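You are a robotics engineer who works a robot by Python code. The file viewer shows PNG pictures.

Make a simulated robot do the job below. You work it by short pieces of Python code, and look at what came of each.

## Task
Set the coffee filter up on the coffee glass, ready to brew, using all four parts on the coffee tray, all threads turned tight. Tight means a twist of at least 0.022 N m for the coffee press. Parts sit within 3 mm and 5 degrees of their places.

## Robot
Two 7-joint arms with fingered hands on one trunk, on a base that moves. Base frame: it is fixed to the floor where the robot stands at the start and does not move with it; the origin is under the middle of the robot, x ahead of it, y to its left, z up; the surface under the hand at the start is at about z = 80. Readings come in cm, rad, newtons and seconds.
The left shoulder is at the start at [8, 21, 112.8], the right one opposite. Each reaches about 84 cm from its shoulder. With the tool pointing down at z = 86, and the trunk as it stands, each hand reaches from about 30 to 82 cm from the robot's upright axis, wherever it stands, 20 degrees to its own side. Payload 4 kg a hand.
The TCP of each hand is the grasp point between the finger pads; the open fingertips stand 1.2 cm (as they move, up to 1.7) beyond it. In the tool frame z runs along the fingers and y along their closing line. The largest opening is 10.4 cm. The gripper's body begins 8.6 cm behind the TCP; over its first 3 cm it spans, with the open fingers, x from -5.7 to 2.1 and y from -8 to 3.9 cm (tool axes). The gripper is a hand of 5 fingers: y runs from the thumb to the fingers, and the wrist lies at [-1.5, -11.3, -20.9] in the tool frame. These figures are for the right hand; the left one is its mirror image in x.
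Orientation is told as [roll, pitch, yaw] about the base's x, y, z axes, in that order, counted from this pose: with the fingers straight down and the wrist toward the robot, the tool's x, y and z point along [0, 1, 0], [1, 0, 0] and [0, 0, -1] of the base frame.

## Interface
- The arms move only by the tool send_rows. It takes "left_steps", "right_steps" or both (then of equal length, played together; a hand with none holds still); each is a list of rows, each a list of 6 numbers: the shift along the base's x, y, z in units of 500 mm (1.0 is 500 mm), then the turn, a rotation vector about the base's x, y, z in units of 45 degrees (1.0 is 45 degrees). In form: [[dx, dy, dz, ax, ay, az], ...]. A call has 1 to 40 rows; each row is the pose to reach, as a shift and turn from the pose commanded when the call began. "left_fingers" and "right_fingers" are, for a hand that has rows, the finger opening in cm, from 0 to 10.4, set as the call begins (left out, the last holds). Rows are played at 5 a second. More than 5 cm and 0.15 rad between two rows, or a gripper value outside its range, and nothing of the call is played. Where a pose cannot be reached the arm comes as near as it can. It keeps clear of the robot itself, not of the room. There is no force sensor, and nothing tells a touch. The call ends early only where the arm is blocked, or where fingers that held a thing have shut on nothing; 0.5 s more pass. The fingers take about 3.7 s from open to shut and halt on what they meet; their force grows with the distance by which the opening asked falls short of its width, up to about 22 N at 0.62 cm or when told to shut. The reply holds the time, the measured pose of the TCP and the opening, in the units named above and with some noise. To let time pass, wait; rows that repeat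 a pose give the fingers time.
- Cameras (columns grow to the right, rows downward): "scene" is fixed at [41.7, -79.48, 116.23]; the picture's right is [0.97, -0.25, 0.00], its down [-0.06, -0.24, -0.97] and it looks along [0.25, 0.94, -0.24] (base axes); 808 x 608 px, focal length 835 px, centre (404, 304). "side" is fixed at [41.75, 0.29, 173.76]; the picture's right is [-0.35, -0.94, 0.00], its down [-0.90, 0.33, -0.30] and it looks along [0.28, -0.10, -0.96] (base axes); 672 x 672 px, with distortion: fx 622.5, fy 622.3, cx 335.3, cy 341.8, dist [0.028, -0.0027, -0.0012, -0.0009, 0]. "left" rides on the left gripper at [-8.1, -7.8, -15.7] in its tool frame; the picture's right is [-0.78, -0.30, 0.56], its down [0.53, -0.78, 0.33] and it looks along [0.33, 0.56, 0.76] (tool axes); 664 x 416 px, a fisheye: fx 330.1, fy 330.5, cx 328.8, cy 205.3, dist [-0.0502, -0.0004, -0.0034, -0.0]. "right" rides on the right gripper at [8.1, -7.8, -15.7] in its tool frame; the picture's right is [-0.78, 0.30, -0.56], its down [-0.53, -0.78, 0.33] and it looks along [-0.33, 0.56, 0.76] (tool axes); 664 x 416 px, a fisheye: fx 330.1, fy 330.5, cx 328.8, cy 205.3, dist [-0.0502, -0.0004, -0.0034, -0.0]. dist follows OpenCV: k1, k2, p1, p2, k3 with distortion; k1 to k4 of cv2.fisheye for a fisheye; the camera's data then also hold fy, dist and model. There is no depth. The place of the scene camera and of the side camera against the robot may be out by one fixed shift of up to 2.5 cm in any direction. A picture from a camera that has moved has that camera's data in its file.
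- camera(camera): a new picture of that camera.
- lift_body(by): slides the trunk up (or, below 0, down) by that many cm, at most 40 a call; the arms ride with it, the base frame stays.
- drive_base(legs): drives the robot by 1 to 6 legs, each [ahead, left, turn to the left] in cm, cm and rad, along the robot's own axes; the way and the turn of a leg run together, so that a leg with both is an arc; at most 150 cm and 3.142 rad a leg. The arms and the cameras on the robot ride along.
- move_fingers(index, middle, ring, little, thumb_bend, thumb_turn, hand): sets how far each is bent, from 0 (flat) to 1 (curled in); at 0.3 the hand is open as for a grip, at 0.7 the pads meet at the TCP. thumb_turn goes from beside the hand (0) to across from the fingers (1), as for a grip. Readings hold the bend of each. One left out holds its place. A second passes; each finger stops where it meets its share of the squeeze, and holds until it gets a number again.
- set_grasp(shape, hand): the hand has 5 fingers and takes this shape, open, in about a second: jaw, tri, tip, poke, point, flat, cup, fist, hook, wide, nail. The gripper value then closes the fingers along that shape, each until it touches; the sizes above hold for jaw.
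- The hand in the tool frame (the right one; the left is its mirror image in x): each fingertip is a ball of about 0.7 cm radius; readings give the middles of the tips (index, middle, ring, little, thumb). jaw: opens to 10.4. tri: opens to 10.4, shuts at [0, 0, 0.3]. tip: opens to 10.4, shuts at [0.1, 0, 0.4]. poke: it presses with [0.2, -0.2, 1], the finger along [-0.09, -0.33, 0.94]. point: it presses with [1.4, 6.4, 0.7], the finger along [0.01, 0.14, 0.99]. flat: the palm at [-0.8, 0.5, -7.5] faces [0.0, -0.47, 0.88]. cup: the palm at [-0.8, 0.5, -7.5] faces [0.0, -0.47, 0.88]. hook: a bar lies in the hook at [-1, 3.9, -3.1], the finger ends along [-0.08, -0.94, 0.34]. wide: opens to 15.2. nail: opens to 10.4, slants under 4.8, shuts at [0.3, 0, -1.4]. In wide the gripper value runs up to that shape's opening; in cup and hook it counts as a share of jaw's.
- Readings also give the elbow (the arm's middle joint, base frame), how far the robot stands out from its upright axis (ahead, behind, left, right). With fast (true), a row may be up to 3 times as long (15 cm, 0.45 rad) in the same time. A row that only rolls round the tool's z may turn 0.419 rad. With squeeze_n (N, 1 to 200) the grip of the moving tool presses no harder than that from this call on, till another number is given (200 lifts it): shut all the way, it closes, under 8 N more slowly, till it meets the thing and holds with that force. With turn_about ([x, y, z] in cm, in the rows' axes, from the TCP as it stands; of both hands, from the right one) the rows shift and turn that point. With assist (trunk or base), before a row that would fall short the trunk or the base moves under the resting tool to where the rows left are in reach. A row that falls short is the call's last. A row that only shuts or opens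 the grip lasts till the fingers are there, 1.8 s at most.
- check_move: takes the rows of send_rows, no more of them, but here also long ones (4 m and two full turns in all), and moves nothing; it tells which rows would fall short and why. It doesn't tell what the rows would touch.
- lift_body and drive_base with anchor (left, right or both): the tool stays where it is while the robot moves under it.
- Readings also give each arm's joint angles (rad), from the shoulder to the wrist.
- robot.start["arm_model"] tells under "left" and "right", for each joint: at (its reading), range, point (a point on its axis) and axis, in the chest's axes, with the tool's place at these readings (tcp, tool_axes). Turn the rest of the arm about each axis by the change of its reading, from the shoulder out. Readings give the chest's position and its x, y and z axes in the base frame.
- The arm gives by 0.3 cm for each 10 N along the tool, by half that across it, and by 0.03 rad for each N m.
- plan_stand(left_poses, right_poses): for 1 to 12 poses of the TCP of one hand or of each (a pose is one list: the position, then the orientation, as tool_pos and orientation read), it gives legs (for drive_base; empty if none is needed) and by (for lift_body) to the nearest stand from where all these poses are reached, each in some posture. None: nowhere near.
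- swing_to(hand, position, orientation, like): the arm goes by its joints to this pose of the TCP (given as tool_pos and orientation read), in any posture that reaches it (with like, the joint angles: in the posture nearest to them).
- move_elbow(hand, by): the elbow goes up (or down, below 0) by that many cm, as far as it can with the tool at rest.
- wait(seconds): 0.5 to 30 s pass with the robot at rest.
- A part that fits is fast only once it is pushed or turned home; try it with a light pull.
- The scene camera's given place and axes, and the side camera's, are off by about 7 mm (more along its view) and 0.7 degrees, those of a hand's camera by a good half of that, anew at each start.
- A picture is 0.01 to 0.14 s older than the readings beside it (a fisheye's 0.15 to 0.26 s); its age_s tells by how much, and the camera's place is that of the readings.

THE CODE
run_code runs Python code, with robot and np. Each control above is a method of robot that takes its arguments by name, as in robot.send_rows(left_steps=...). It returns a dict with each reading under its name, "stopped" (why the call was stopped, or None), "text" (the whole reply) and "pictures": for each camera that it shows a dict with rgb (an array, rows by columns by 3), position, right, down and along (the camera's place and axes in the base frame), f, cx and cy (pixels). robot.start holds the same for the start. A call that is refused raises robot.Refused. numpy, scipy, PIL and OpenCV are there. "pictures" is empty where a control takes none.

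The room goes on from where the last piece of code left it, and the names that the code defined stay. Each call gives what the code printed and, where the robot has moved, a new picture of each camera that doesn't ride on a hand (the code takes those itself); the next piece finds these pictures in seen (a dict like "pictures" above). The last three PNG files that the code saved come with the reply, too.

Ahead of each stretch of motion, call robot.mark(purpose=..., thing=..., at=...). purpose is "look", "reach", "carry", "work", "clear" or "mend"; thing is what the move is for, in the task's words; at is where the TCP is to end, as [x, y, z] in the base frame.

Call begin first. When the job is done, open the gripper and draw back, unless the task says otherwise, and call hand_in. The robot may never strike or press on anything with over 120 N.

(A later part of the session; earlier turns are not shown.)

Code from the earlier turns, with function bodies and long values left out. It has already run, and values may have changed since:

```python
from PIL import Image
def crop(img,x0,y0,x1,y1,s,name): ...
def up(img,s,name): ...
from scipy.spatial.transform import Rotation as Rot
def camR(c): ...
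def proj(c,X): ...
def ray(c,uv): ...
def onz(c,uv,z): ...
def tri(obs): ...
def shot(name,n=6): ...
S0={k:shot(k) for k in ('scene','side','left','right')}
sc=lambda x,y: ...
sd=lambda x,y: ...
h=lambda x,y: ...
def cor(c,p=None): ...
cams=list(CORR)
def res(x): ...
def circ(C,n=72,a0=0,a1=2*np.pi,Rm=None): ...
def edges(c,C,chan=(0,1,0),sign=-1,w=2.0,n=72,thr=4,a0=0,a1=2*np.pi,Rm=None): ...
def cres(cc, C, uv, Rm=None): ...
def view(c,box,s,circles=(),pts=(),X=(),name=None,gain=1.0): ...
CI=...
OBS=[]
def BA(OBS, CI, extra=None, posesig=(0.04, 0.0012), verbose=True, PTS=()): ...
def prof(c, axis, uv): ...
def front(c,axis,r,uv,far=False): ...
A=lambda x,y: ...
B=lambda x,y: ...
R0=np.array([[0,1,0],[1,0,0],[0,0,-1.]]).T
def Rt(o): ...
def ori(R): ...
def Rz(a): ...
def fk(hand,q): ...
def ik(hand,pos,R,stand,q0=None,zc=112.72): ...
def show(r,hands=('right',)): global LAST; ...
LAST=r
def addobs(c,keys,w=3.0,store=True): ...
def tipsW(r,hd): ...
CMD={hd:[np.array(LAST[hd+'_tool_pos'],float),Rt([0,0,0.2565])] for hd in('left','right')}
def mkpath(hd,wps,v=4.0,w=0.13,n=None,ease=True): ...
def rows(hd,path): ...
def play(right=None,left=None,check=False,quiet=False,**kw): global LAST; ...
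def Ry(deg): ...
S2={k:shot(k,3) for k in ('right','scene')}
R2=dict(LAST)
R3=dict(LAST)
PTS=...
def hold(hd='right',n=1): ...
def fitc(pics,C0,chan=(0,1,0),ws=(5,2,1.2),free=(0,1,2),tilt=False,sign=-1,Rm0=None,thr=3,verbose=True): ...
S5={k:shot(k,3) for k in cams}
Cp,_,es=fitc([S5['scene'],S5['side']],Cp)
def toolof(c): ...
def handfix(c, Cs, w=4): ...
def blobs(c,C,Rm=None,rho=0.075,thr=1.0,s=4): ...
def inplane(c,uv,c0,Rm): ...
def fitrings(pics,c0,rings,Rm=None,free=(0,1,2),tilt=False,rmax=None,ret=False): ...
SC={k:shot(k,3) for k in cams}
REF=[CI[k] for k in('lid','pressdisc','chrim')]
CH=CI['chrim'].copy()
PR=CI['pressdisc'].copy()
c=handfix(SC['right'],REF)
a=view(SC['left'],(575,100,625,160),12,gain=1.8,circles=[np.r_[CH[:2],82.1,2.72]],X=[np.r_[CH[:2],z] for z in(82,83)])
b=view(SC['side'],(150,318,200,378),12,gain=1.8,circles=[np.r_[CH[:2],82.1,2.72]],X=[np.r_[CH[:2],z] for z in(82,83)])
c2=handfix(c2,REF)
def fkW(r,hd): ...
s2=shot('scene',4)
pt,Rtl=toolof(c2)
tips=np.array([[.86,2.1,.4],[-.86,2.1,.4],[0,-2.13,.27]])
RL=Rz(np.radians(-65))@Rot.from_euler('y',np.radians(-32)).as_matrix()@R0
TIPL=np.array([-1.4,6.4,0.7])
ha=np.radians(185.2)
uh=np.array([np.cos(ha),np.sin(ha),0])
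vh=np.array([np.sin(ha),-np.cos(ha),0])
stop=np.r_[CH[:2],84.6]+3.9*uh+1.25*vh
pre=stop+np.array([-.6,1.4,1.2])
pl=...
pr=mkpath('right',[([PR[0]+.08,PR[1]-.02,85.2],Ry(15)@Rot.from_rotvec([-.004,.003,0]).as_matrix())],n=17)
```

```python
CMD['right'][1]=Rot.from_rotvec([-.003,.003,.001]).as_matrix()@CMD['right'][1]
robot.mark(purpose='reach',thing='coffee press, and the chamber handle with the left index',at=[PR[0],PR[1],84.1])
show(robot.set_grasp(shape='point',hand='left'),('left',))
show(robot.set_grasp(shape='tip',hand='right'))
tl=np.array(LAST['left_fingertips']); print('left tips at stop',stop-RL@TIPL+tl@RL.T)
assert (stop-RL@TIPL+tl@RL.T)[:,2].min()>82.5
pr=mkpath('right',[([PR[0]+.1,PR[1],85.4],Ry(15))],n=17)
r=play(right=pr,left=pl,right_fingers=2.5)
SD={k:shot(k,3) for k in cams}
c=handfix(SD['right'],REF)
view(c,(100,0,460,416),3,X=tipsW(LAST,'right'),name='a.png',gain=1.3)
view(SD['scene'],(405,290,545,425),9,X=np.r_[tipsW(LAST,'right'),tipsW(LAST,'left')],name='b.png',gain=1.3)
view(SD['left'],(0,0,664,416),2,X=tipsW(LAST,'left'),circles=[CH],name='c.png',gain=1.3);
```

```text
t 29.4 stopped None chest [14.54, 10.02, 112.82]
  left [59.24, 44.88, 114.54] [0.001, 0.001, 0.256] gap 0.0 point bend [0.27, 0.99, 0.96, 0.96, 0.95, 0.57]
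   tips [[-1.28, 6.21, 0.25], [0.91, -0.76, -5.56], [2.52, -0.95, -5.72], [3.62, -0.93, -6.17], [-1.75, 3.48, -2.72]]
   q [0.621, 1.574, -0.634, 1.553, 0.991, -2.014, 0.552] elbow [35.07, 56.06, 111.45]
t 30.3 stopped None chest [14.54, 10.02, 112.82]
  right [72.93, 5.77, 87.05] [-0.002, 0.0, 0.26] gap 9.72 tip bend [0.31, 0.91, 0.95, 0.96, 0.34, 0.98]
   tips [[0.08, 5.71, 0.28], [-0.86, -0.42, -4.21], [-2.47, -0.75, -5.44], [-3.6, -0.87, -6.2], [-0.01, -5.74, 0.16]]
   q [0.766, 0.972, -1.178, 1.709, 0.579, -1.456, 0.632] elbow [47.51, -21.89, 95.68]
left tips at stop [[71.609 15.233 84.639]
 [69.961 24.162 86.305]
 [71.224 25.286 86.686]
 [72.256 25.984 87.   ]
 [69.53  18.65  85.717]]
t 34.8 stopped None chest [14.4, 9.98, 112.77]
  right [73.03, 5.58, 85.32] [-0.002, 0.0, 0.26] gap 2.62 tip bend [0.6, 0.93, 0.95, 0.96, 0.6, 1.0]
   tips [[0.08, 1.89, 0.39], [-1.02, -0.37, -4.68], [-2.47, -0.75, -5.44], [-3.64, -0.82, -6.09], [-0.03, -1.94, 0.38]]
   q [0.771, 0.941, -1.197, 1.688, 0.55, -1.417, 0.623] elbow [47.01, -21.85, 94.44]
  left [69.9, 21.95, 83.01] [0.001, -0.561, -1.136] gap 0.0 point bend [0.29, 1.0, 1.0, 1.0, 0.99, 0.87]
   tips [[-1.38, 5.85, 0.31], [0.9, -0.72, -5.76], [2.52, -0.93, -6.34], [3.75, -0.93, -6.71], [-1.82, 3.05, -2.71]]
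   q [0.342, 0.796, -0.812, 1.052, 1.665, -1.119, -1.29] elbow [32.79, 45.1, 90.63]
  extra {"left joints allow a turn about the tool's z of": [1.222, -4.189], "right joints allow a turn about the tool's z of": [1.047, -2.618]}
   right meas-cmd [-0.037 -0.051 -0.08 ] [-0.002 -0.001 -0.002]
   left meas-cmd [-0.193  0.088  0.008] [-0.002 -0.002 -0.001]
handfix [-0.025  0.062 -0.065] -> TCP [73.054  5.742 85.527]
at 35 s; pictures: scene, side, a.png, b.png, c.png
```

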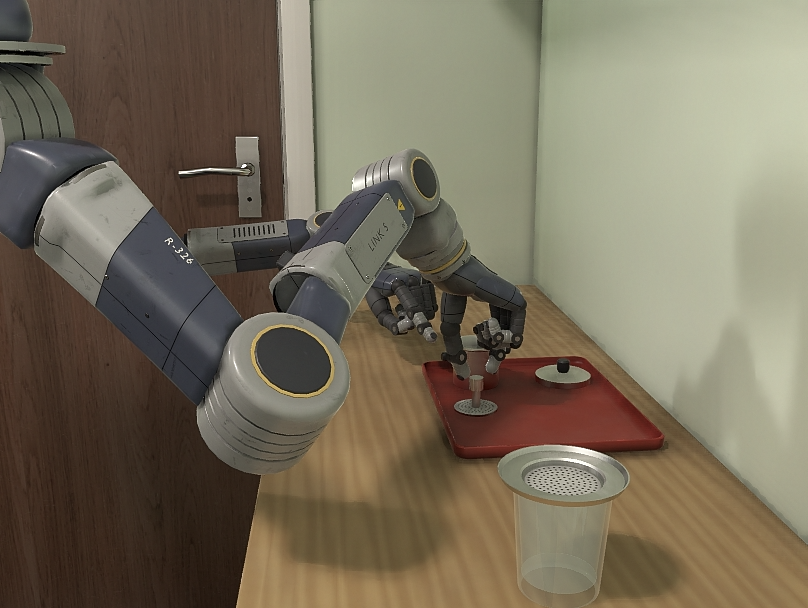

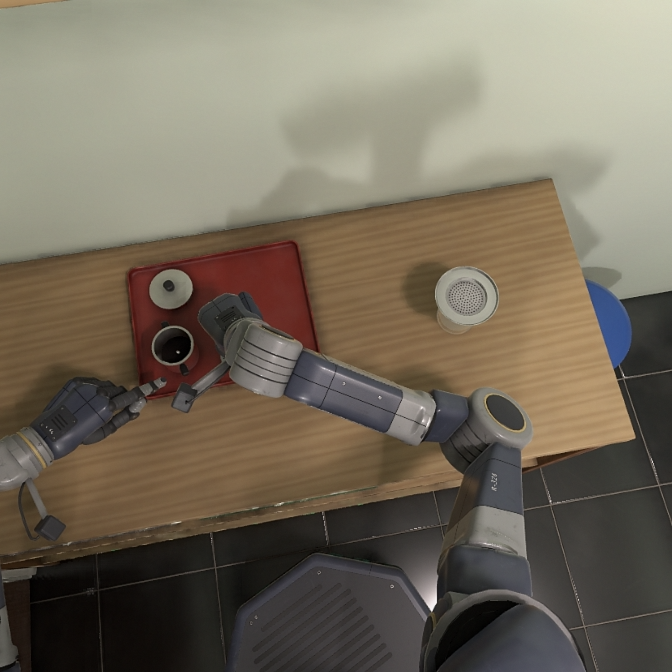

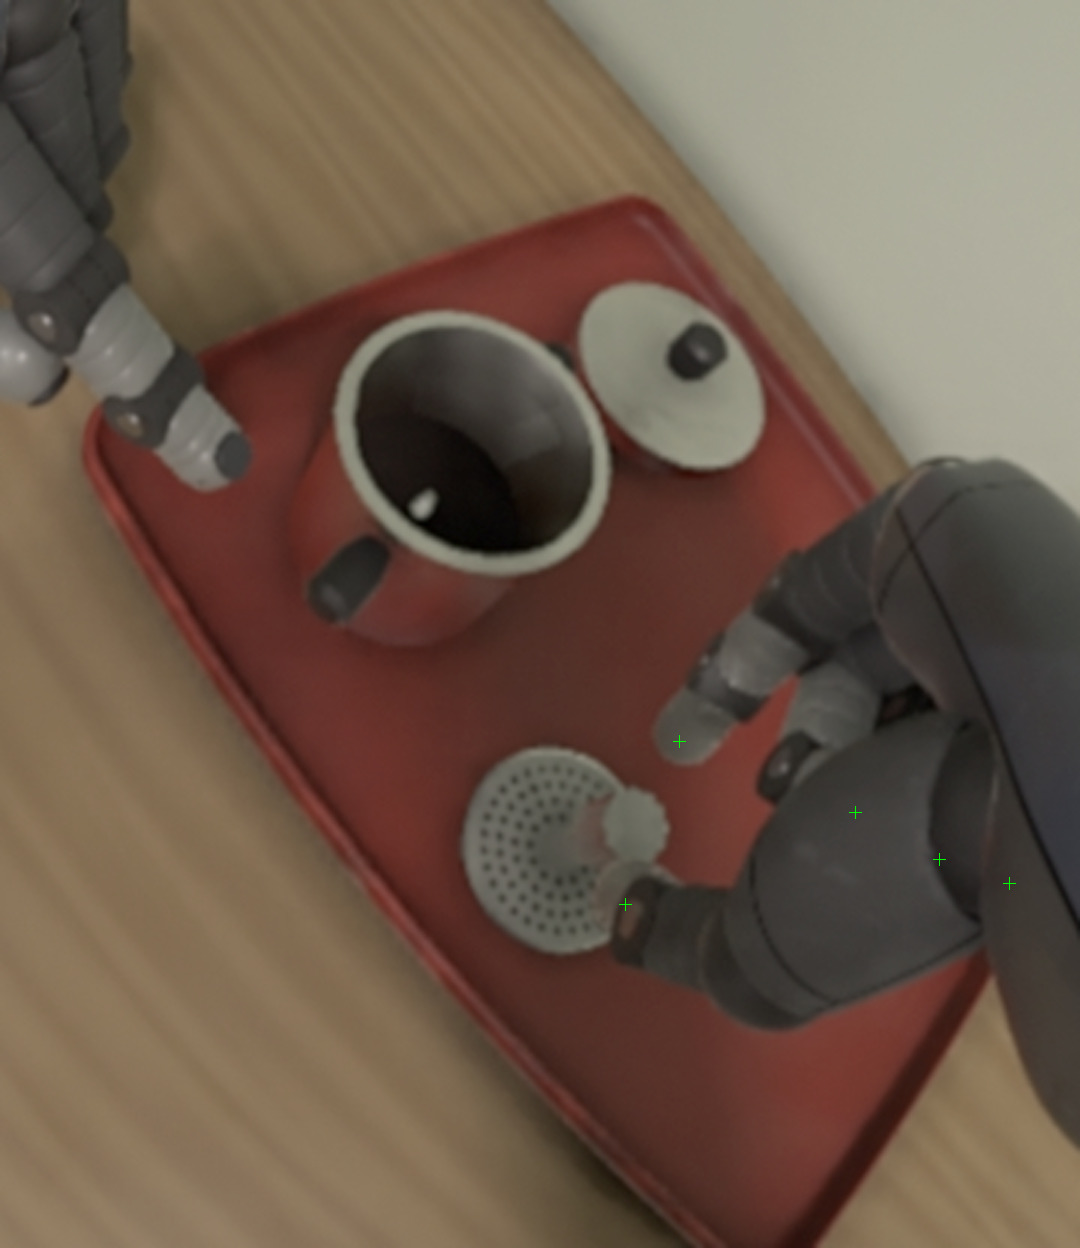

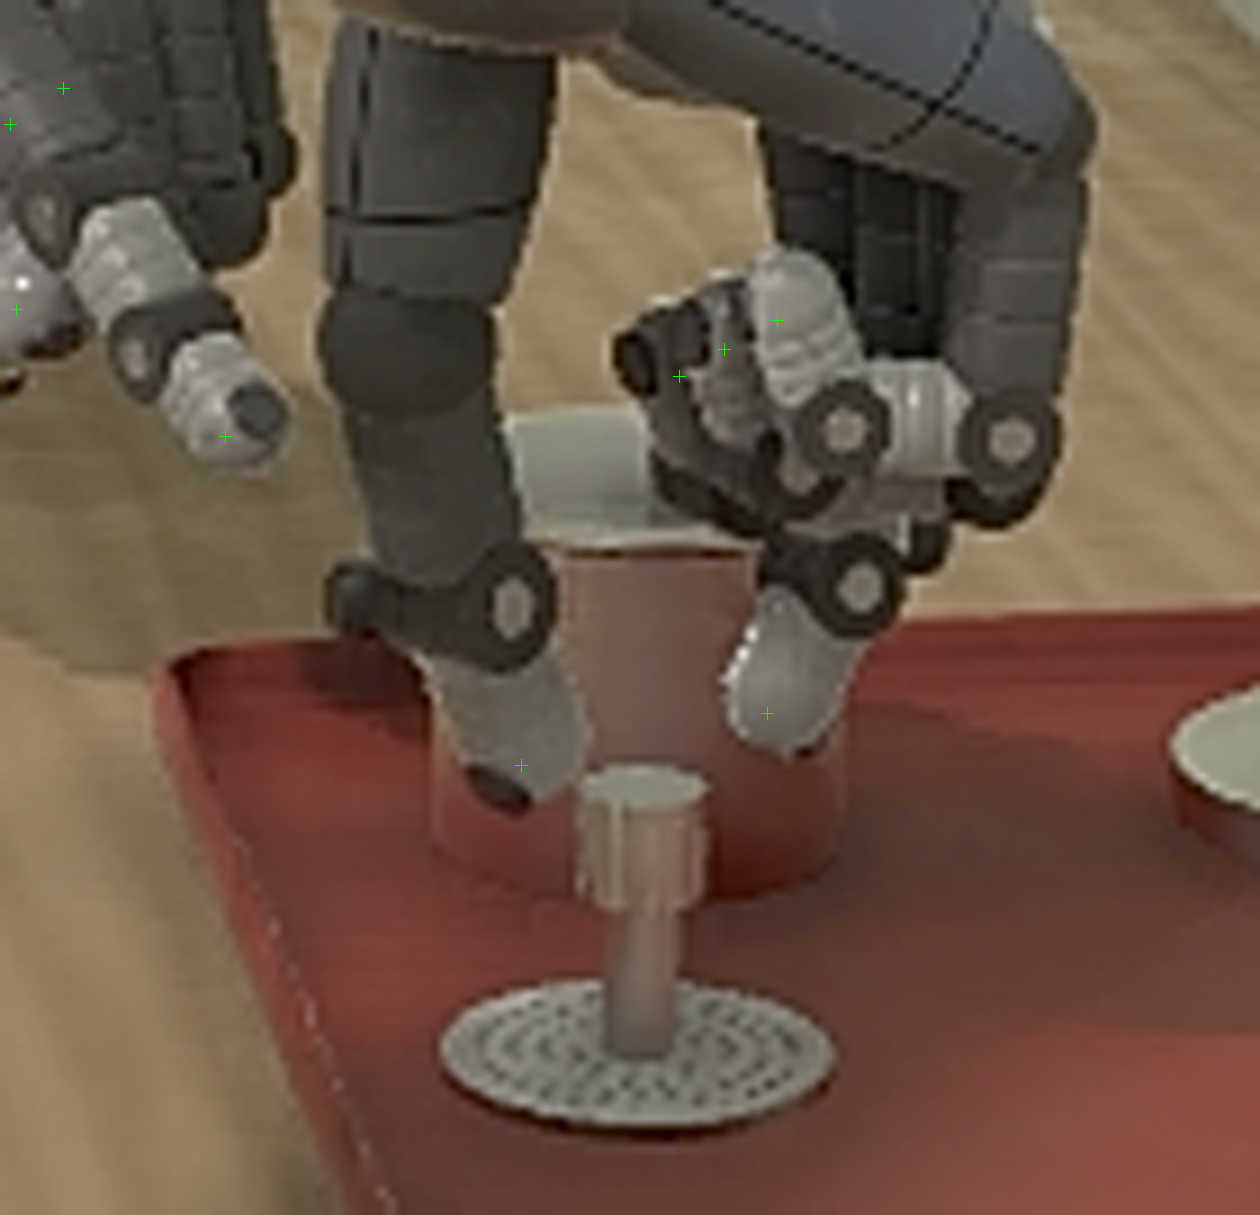

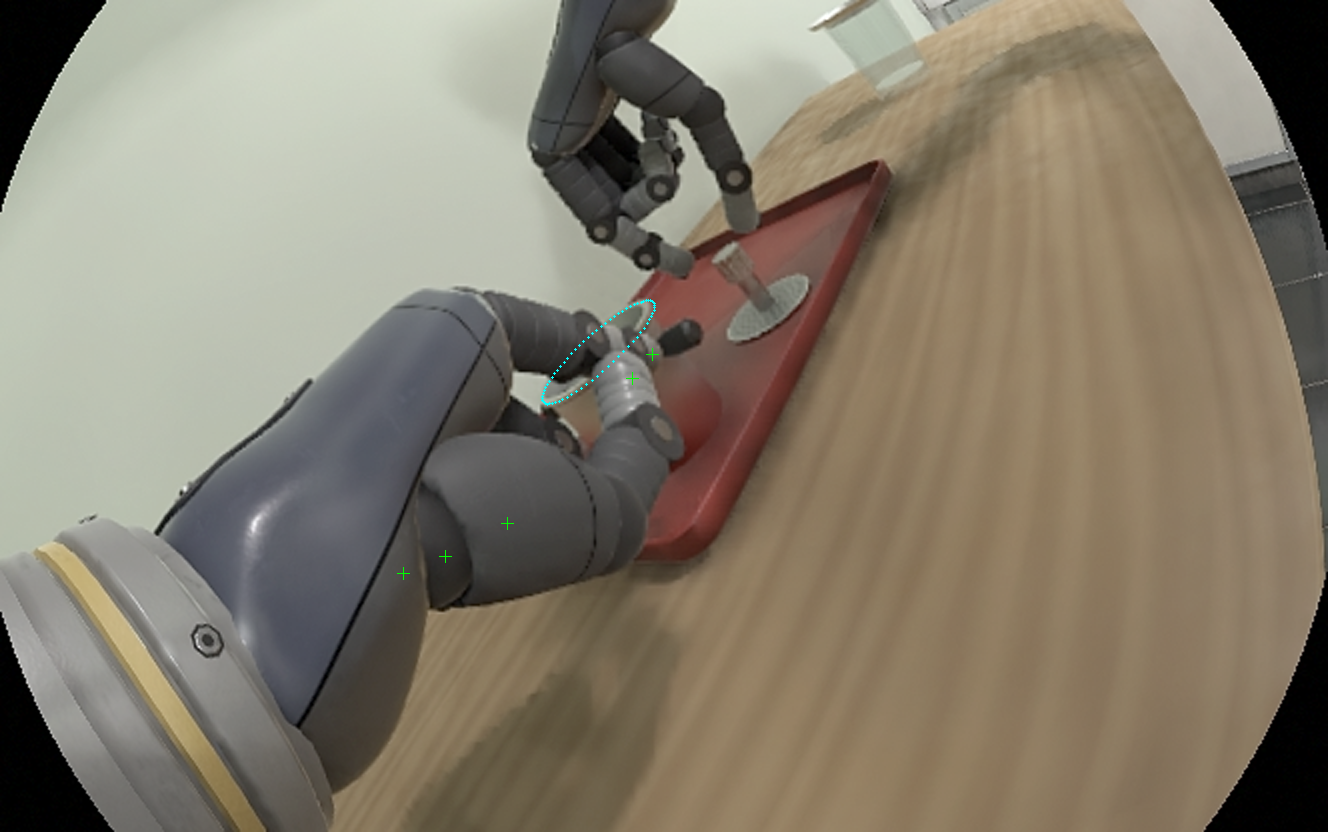

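```python
r=play(right=[(np.array([73.0,5.52,z]),Ry(15)) for z in (84.7,84.15,84.02)],quiet=True)
r=play(right=hold(),right_fingers=1.25,squeeze_n=4)
SE={k:shot(k,3) for k in cams}
c=handfix(SE['right'],[CI['lid'],CH])
cS=handfix(S2['right'],REF); b=blobs(cS,np.r_[PR[:3],2.25]); q=inplane(cS,b,PR[:3],np.eye(3)); rr=np.sort(np.linalg.norm(q,axis=1))
grp=np.split(rr,np.nonzero(np.diff(rr)>.08)[0]+1); print([(round(np.median(g),3),len(g)) for g in grp])
view(c,(230,200,400,350),6,circles=[PR],name='a.png',gain=1.3)
view(SE['scene'],(440,340,520,425),12,circles=[PR],name='b.png',gain=1.3)
view(SE['left'],(300,75,430,190),8,circles=[PR],name='c.png',gain=1.3);
```

```text
right meas-cmd [ 0.02  0.01 -0.02] [-0.002  0.001 -0.002]
t 36.9 stopped None chest [14.4, 9.98, 112.77]
  right [73.03, 5.54, 84.01] [-0.002, 0.0, 0.26] gap 1.51 tip bend [0.66, 0.96, 0.98, 0.99, 0.63, 1.0]
   tips [[0.1, 1.24, 0.39], [-0.87, -0.26, -5.11], [-2.52, -0.66, -5.89], [-3.65, -0.95, -6.46], [-0.01, -1.53, 0.18]]
   q [0.785, 0.908, -1.218, 1.681, 0.524, -1.388, 0.614] elbow [46.45, -21.54, 93.53]
  extra {"right joints allow a turn about the tool's z of": [2.618, -2.618]}
   right meas-cmd [ 0.03  0.02 -0.01] [-0.002 -0.001 -0.002]
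handfix [0.035 0.065 0.012] -> TCP [73.019  5.62  84.137]
handfix [ 0.016  0.129 -0.106] -> TCP [82.216 -0.017 87.875]
[(np.float64(0.224), 1), (np.float64(0.418), 2), (np.float64(0.554), 3), (np.float64(0.789), 9), (np.float64(0.964), 1), (np.float64(1.194), 14), (np.float64(1.587), 20), (np.float64(1.992), 27)]
at 37 s; pictures: scene, side, a.png, b.png, c.png
```

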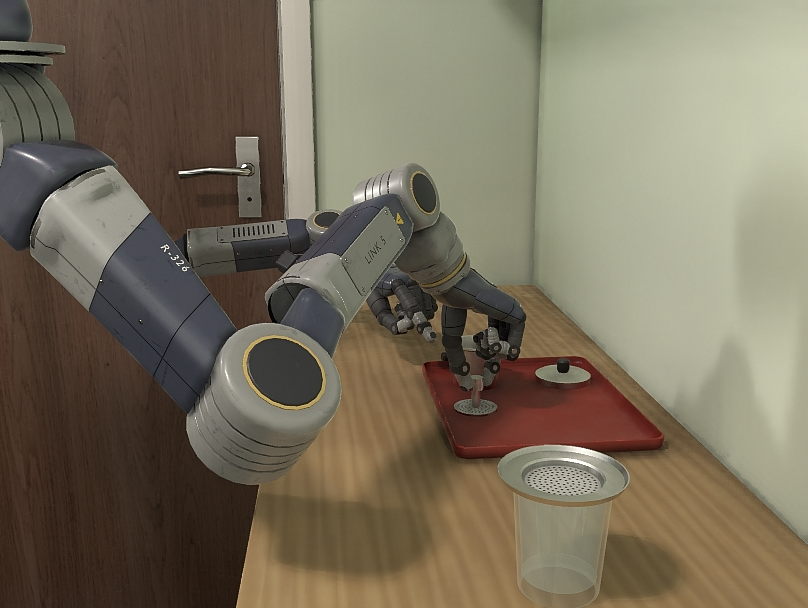

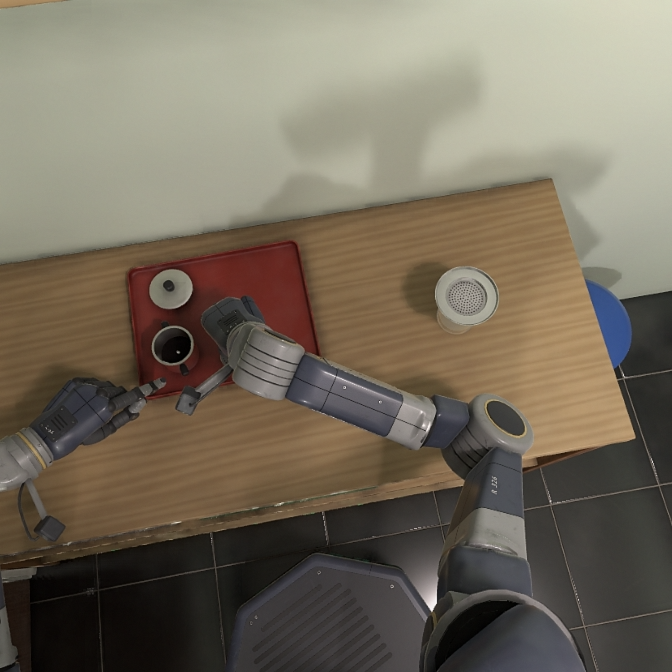

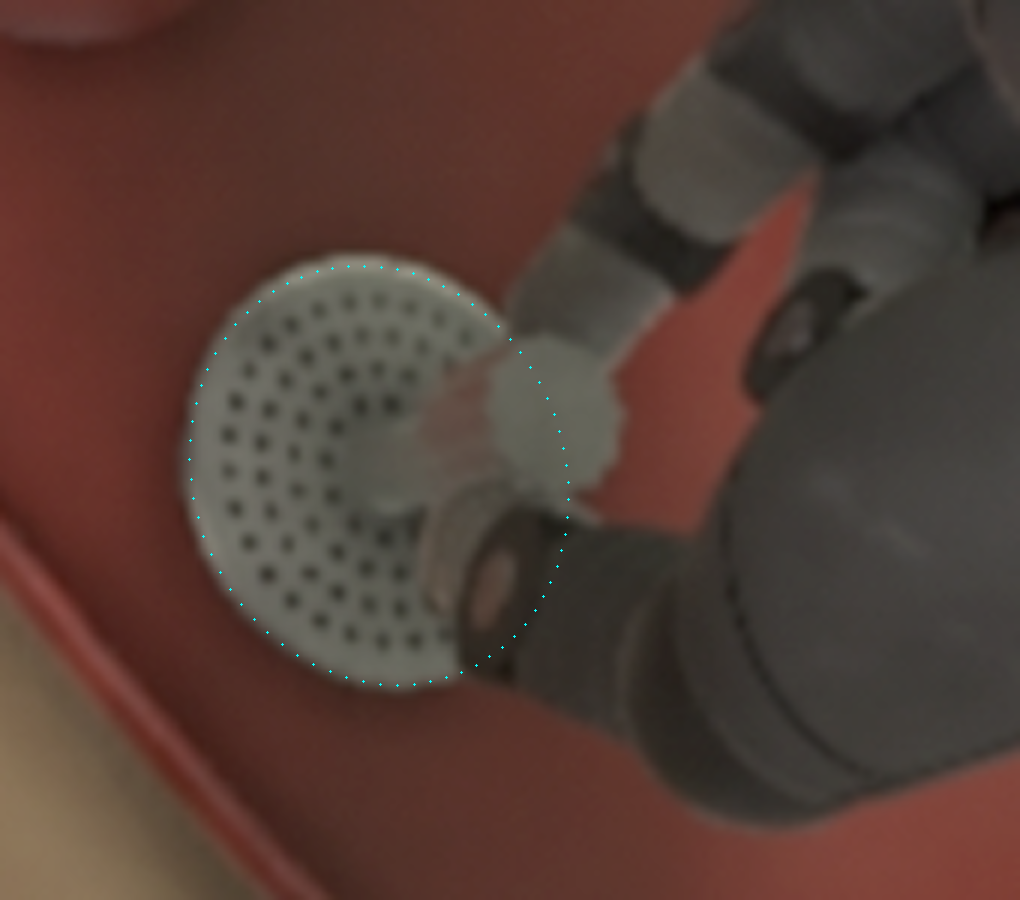

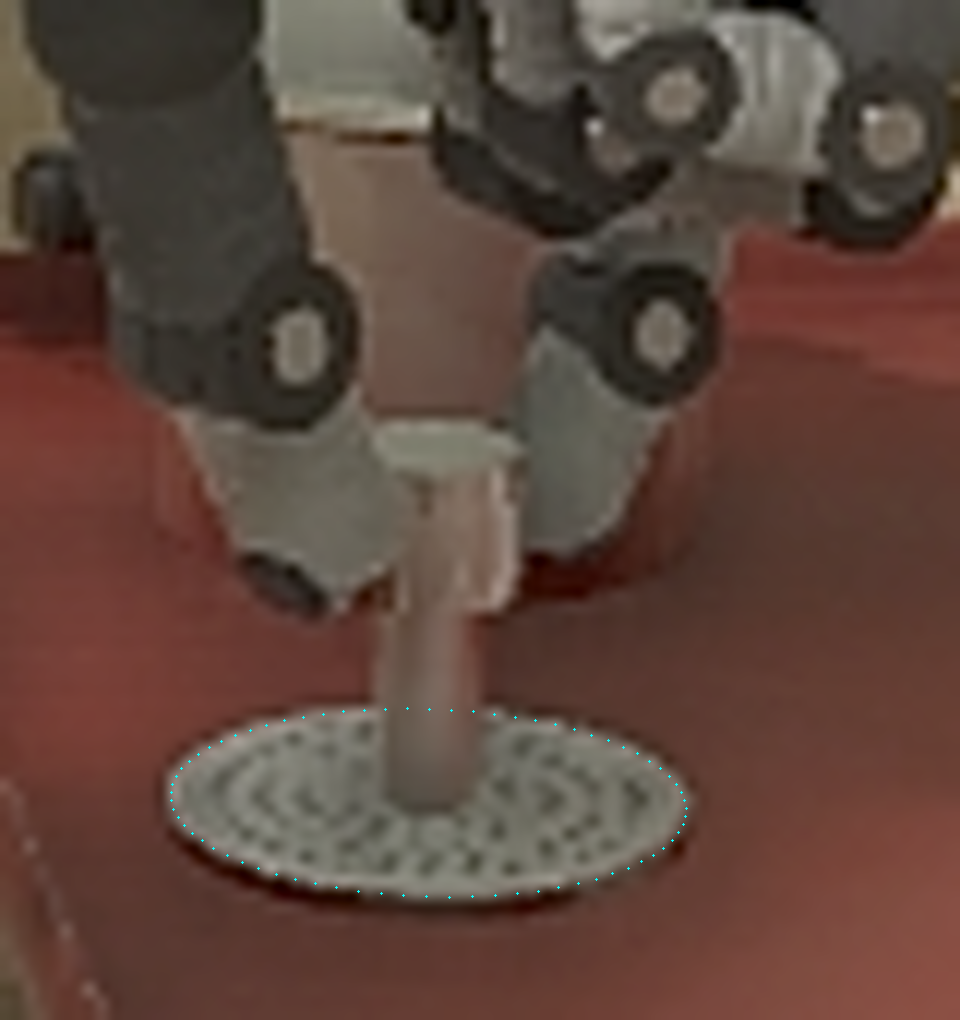

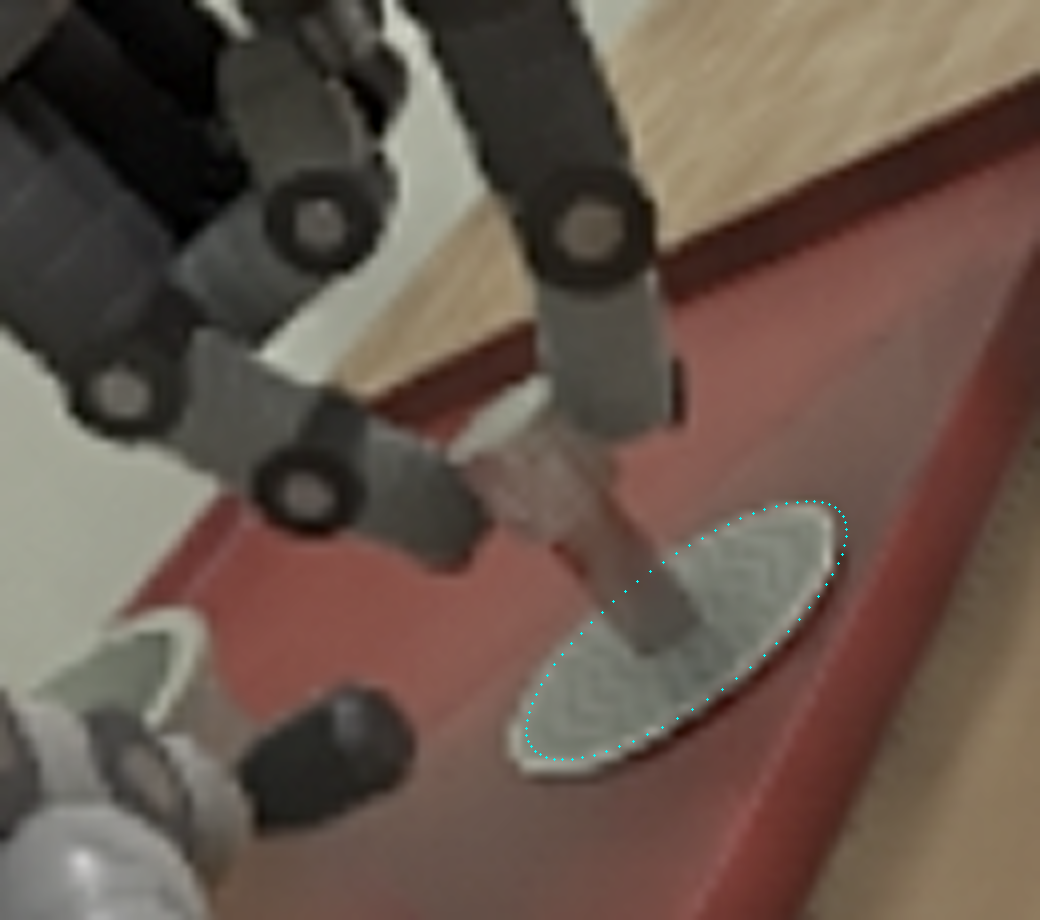

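```python
PRINGS=np.array([.793,1.194,1.59,1.993])
robot.mark(purpose='carry',thing='coffee press into the chamber',at=[CH[0],CH[1],86.3])
play(right=[(np.array([CH[0],CH[1],z]),Ry(y)) for z,y in((90,15),(90,60),(90,100),(90,110),(85.6,110),(85.6,60),(85.6,0),(85.6,-30),(85.6,-50),(85.6,-65),(85.6,-75))],check=True)
pth=mkpath('right',[([73.0,5.55,86.0],Ry(20)),([73.6,7.2,90.6],Ry(52)),([CH[0]+.03,CH[1]-.08,90.0],Ry(105))],v=2.0,w=0.14)
print(len(pth),[ (p.round(1).tolist()) for p,R_ in pth])
```

```text
check: every row is in reach
right fingertips at the last pose, as now bent (base frame): [[76.3, 12.6, 85.2], [74.9, 13.8, 90.7], [73.3, 13.8, 91.5], [72.2, 13.6, 92.1], [75.5, 15.2, 85.4]]
13 [[73.0, 5.5, 85.2], [73.0, 5.6, 86.9], [73.1, 5.9, 88.4], [73.3, 6.4, 89.7], [73.5, 6.9, 90.5], [73.7, 7.5, 90.6], [74.0, 8.2, 90.6], [74.3, 9.0, 90.6], [74.6, 10.0, 90.5], [75.0, 11.0, 90.4], [75.4, 12.2, 90.3], [75.7, 13.2, 90.1], [75.9, 13.6, 90.0]]
at 37 s; pictures: scene, side
```

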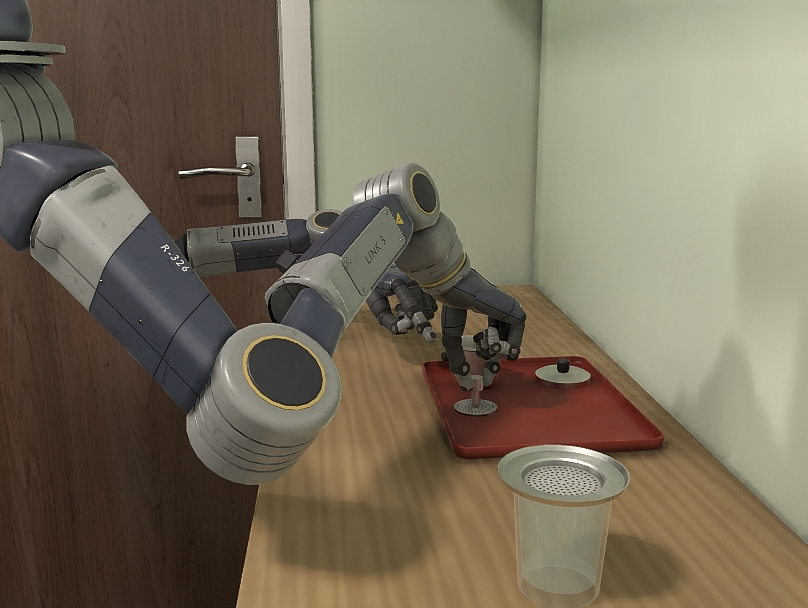

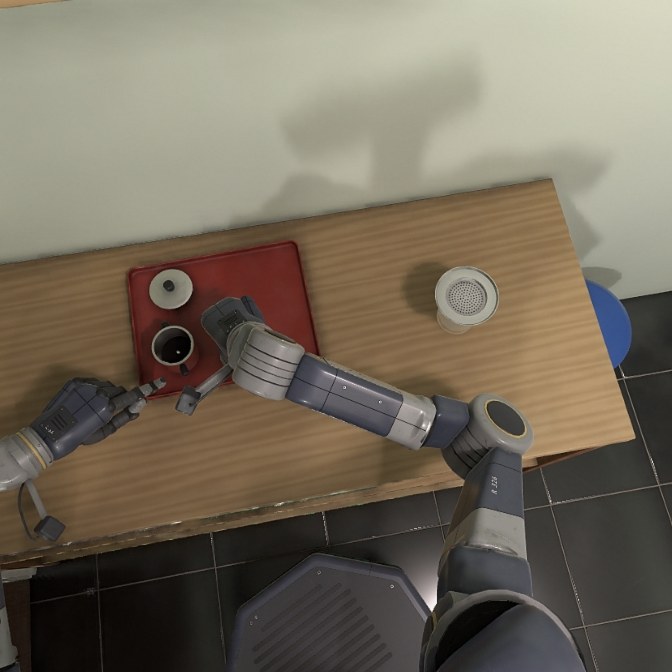

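```python
pth=mkpath('right',[([73.0,5.55,86.0],Ry(20)),([73.6,7.2,90.6],Ry(52)),([CH[0]+.03,CH[1]-.08,89.9],Ry(100))],v=2.0,w=0.125)
pth=[(CMD['right'][0]+[0,0,.35],Ry(15))]+pth
r=play(right=pth)
SF={k:shot(k,3) for k in cams}
cL=handfix(SD['left'],[PR],w=4); dL=(cL['position']-SD['left']['position'])
c=SF['right']
try:
    D,Rm,bs=fitrings([c],[CH[0],CH[1],86.65],PRINGS,tilt=True,ret=True)
except Exception as e: print(e); D=np.r_[CH[:2],86.65]; Rm=np.eye(3); bs=[]
view(c,(200,170,420,370),5,circles=[CH,(*D,2.45,Rm)],pts=bs,name='a.png',gain=1.3)
view(SF['scene'],(430,285,530,385),10,circles=[CH,(*D,2.45,Rm)],name='b.png',gain=1.3)
view(SF['left'],(240,105,370,220),8,circles=[CH,(*D,2.45,Rm)],name='c.png',gain=1.3);
```

```text
t 40.5 stopped None chest [14.45, 10.01, 112.72]
  right [75.83, 13.76, 89.98] [0.003, -0.002, 1.743] gap 1.39 tip bend [0.65, 0.98, 1.0, 1.0, 0.64, 1.0]
   tips [[0.1, 1.24, 0.39], [-0.92, -0.29, -5.52], [-2.45, -0.67, -6.19], [-3.64, -0.66, -6.73], [-0.01, -1.53, 0.18]]
   q [0.396, 1.286, -0.976, 0.853, 1.548, -1.525, -1.131] elbow [55.2, -13.91, 103.24]
  extra {"right joints allow a turn about the tool's z of": [3.491, -0.524]}
   right meas-cmd [-0.072  0.117  0.08 ] [ 0.001  0.003 -0.002]
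handfix [-0.11  -0.093 -0.121] -> TCP [69.822 22.051 83.045]
['right'] [75.834 13.611 86.71 ] normal [-0.004  0.007  1.   ] n [82] med 0.007
at 40 s; pictures: scene, side, a.png, b.png, c.png
```

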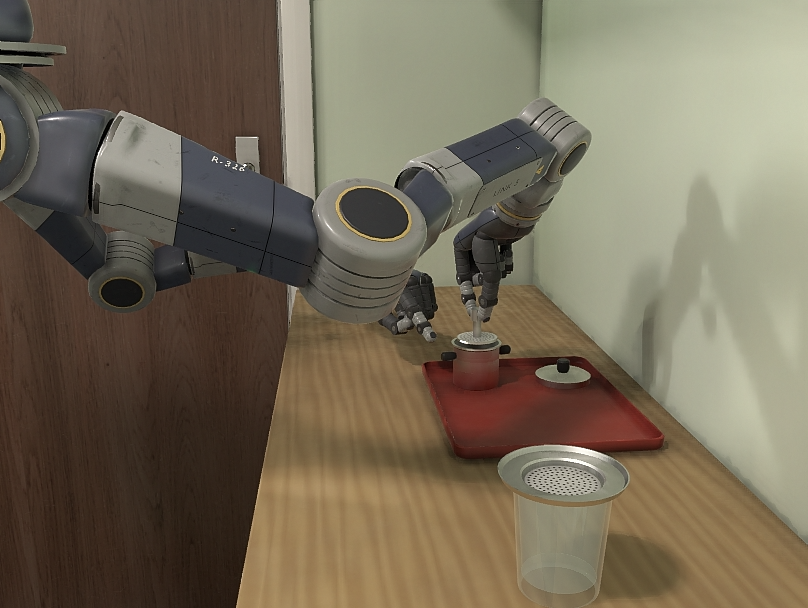

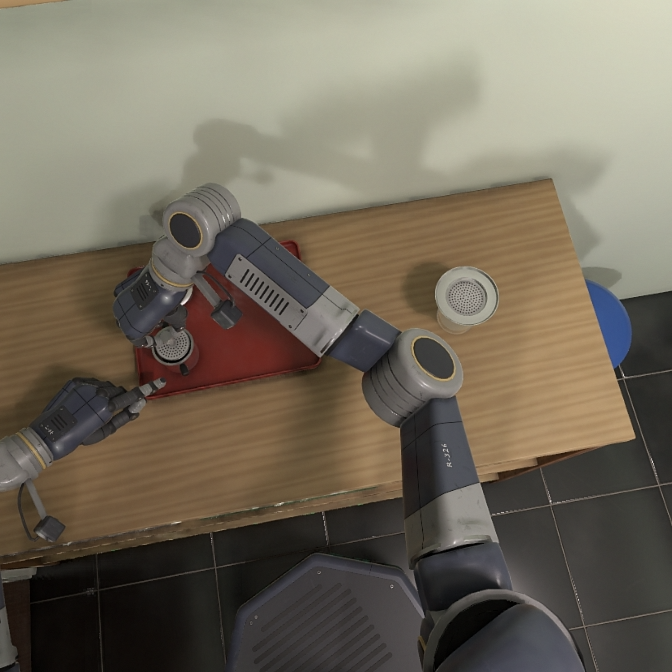

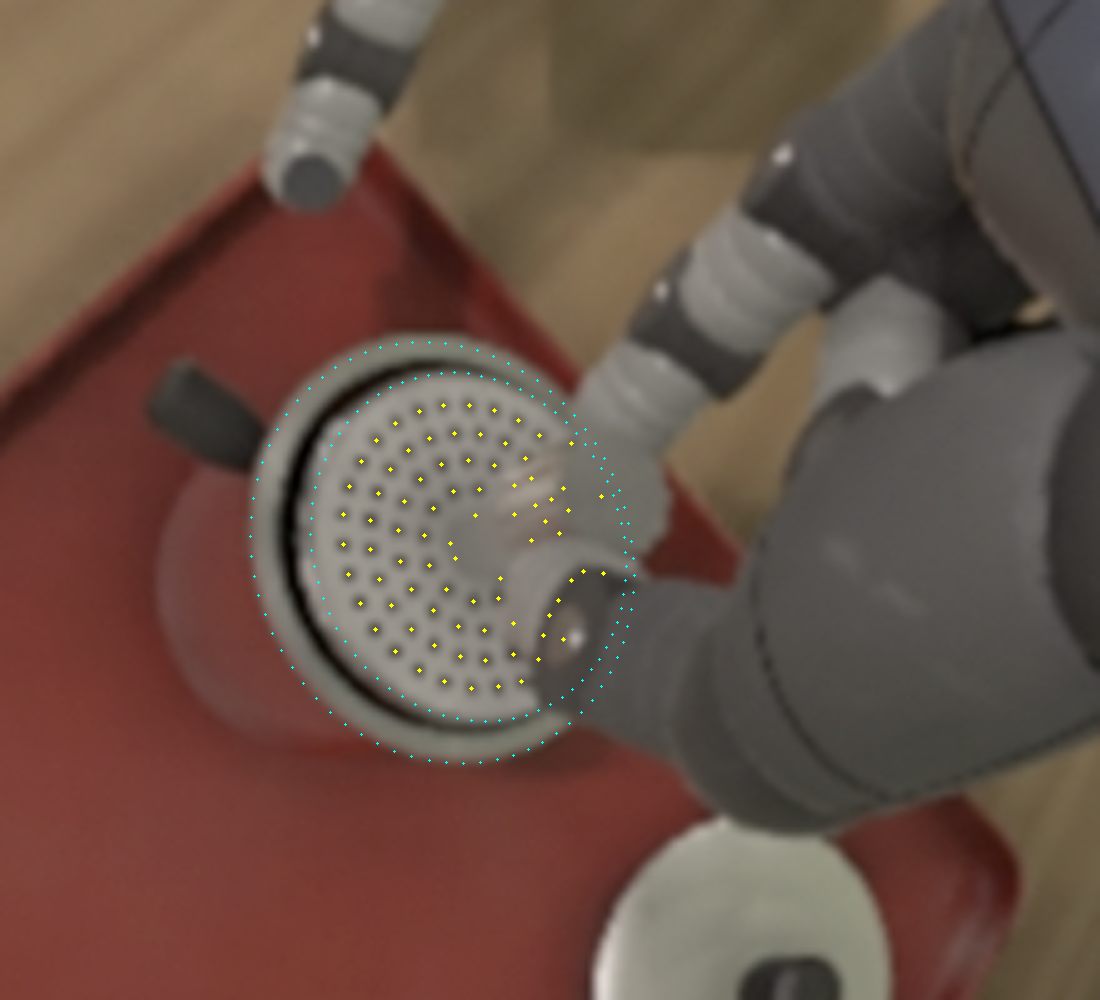

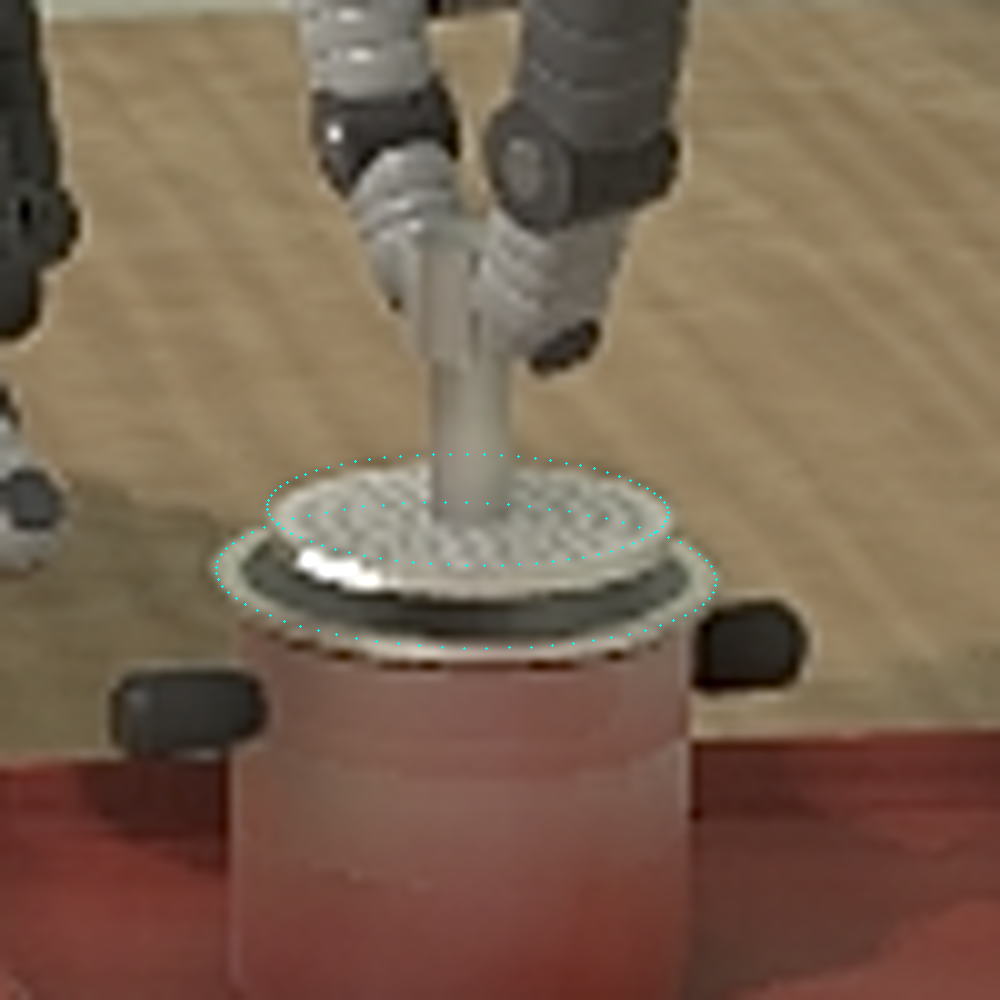

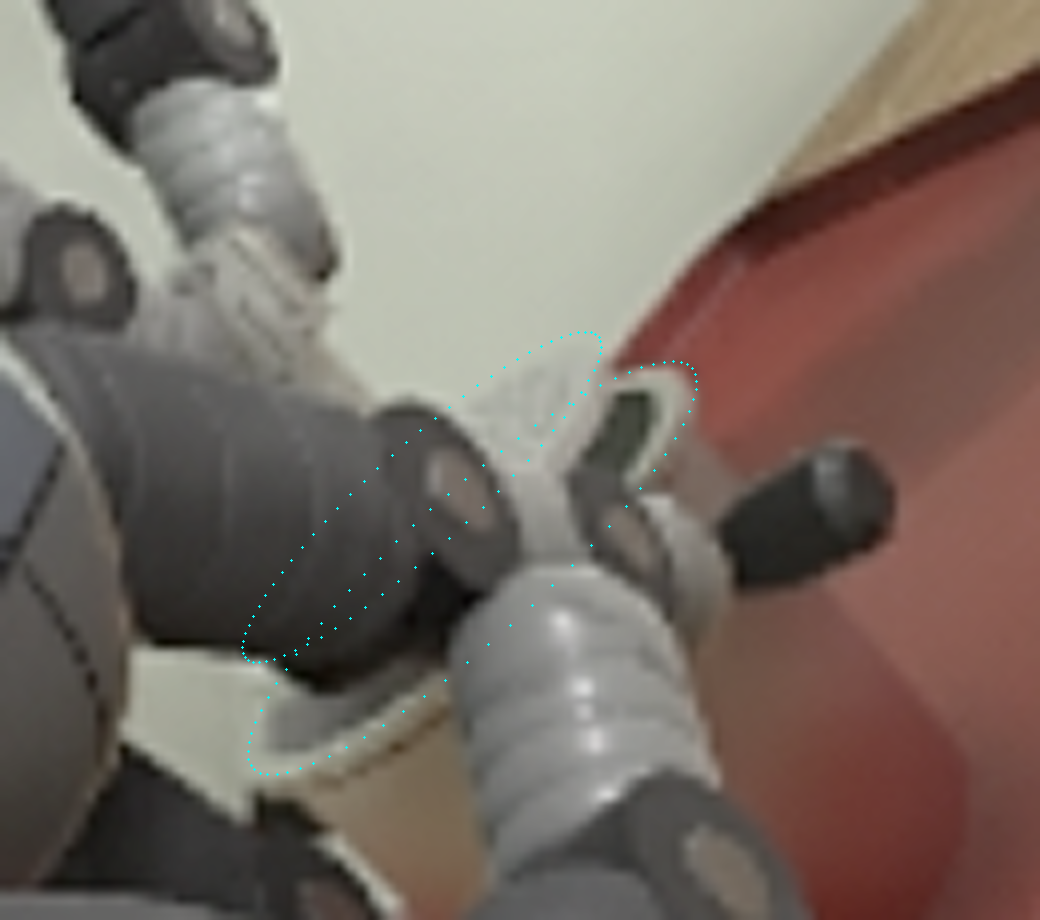

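```python
c=handfix(SF['right'],[CH,CI['lid']])
D,Rm=fitrings([c],[CH[0],CH[1],86.6],PRINGS,tilt=True)
D2,Rm2=fitrings([c,SF['side']],[CH[0],CH[1],86.6],PRINGS,tilt=True)
pt,Rtl=toolof(c); print('disc in tool',Rtl.T@(D-pt),Rtl.T@(D2-pt))
for z in (86.5,86.6): fitrings([SF['side']],[CH[0],CH[1],z],PRINGS,free=(0,1)); fitrings([c],[CH[0],CH[1],z],PRINGS,free=(0,1))
fitc([SF['side']],CH,free=(0,1),ws=(1.5,1.2)); fitc([S0['side']],CH,free=(0,1),ws=(1.5,1.2)); fitc([c],CH,free=(0,1),ws=(2,1.2))
print('scene disc centre',prof(SF['scene'],CH,(430+470/10,285+518/10)),prof(SF['scene'],CH,(430+268/10,285+518/10)),prof(SF['scene'],CH,(430+671/10,285+524/10)))
ce=handfix(SE['right'],[CI['lid'],CH]); De,_=fitrings([ce],PR[:3],PRINGS,tilt=True); pt,Rtl=toolof(ce); print('at pick',Rtl.T@(De-pt))
print('left tip',tri([(cor(c),(200+316/5,170+160/5)),(cor(handfix(SD['right'],REF)),(100+206/3,450/3)),(cor(SD['scene']),(405+232/9,290+422/9))]),tipsW(LAST,'left')[0])
print('handle end',tri([(cor(c),(200+168/5,170+388/5)),(cor(handfix(SD['right'],REF)),(100+328/3,600/3)),(cor(S0['scene']),A(155,378))]))
view(SF['side'],(140,315,210,400),12,circles=[CH,(*D2,2.45,Rm2)],name='a.png',gain=1.3);
```

```text
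handfix [ 0.056 -0.031 -0.124] -> TCP [75.893 13.605 89.96 ]
['right'] [75.891 13.581 86.586] normal [-0.004  0.007  1.   ] n [82] med 0.007
['right', 'side'] [75.897 13.59  86.568] normal [-0.009  0.004  1.   ] n [82, 76] med 0.013
disc in tool [-0.002 -0.035  3.374] [-0.01  -0.027  3.393]
['side'] [75.917 13.6   86.5  ] normal [0. 0. 1.] n [76] med 0.018
['right'] [75.916 13.618 86.5  ] normal [0. 0. 1.] n [83] med 0.009
['side'] [75.88  13.586 86.6  ] normal [0. 0. 1.] n [76] med 0.018
['right'] [75.888 13.575 86.6  ] normal [0. 0. 1.] n [82] med 0.008
['side'] [75.876 13.73  85.844  3.066] tilt deg [0. 0.] n [105] med 0.09
['side'] [75.872 13.73  85.844  3.066] tilt deg [0. 0.] n [120] med 0.08
['right'] [75.874 13.731 85.844  3.066] tilt deg [0. 0.] n [88] med 0.13
scene disc centre [ 0.04  86.555] [ 2.435 86.509] [ 2.494 86.56 ]
handfix [0.035 0.065 0.012] -> TCP [73.019  5.62  84.137]
['right'] [72.931  5.681 80.893] normal [0.012 0.02  1.   ] n [83] med 0.011
at pick [ 0.088 -0.063  3.244]
handfix [-0.025  0.062 -0.065] -> TCP [73.054  5.742 85.527]
left tip (array([70.953, 16.828, 86.05 ]), [array([-0.8,  0.4]), array([-0.5, -0.9]), array([ 0.2, -0.1])]) [70.812 16.725 85.821]
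handfix [-0.025  0.062 -0.065] -> TCP [73.054  5.742 85.527]
handle end (array([71.453, 13.325, 84.527]), [array([ 0., -0.]), array([-0.4,  0.3]), array([ 0.2, -0.1])])
at 40 s; pictures: a.png
```

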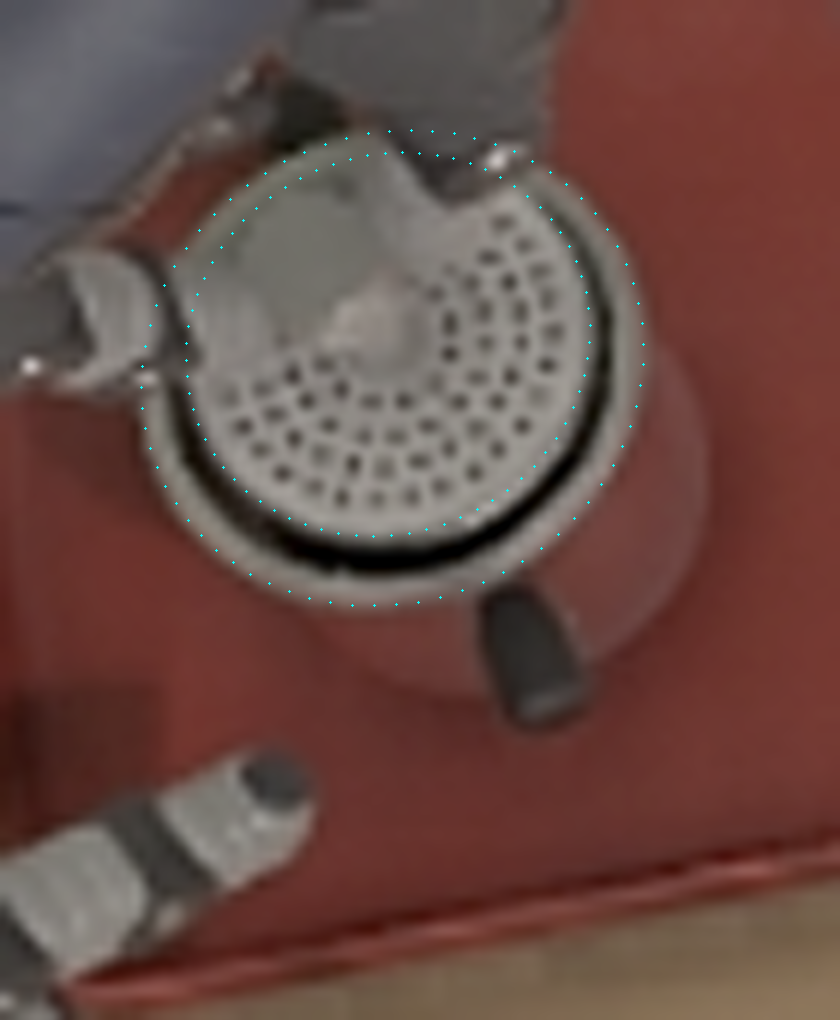

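```python
AX=CMD['right'][0][:2]+[-.02,.135]
zs=[89.6,88.7,87.7,87.0,86.65,86.45]
pl0=CMD['left'][0].copy(); dl=np.array([.94,-2.05,-1.4])
r=play(right=[(np.r_[AX,z],Ry(100)) for z in zs],left=[(pl0+dl*f,RL) for f in(.12,.38,.65,.85,.96,1)],quiet=True)
def state(zg,show_=True,n=3):
    global CH,ST
    S={k:shot(k,n) for k in cams}
    # hand pose from the lid and the chamber; the chamber may have shifted
    Cn,_,_=fitc([S['scene'],S['side']],CH,free=(0,1),ws=(2,1.2),verbose=False)
    c=handfix(S['right'],[CH,CI['lid']])
    Ch,_,_=fitc([c],CH,free=(0,1),ws=(3,1.2),verbose=False)
    D,Rm,bs=fitrings([c],[Ch[0],Ch[1],zg],PRINGS,ret=True)
    pt,Rtl=toolof(c)
    print('chamber fixed',Cn[:2],'hand',Ch[:2],'disc-ch',D[:2]-Ch[:2],'disc z',D[2].round(3),'in tool',Rtl.T@(D-pt),'TCP-cmd',pt-CMD['right'][0])
    S['c']=c; S['D']=D; S['Ch']=Ch; S['bs']=bs; ST=S
    if show_:
        view(c,(220,170,420,370),5,circles=[Ch,(*D,2.45,Rm)],name='a.png',gain=1.5)
        a=view(S['scene'],(425,300,525,400),7,circles=[CH],gain=1.3); b=view(S['left'],(265,115,365,215),7,gain=1.3)
        Image.fromarray(np.hstack([a,b])).save('b.png')
    return S
SG=state(83.1)
```

```text
right meas-cmd [ 0.098 -0.108 -0.07 ] [ 0.001  0.003 -0.004]
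   left meas-cmd [-0.143  0.208  0.008] [-0.001  0.001  0.001]
handfix [0.044 0.033 0.083] -> TCP [75.934 13.763 86.535]
['right'] [75.855 13.703 83.194] normal [0. 0. 1.] n [72] med 0.024
chamber fixed [75.88  13.717] hand [75.875 13.726] disc-ch [-0.021 -0.023] disc z 83.194 in tool [ 0.076 -0.054  3.342] TCP-cmd [ 0.052 -0.015  0.085]
at 42 s; pictures: scene, side, a.png, b.png
```

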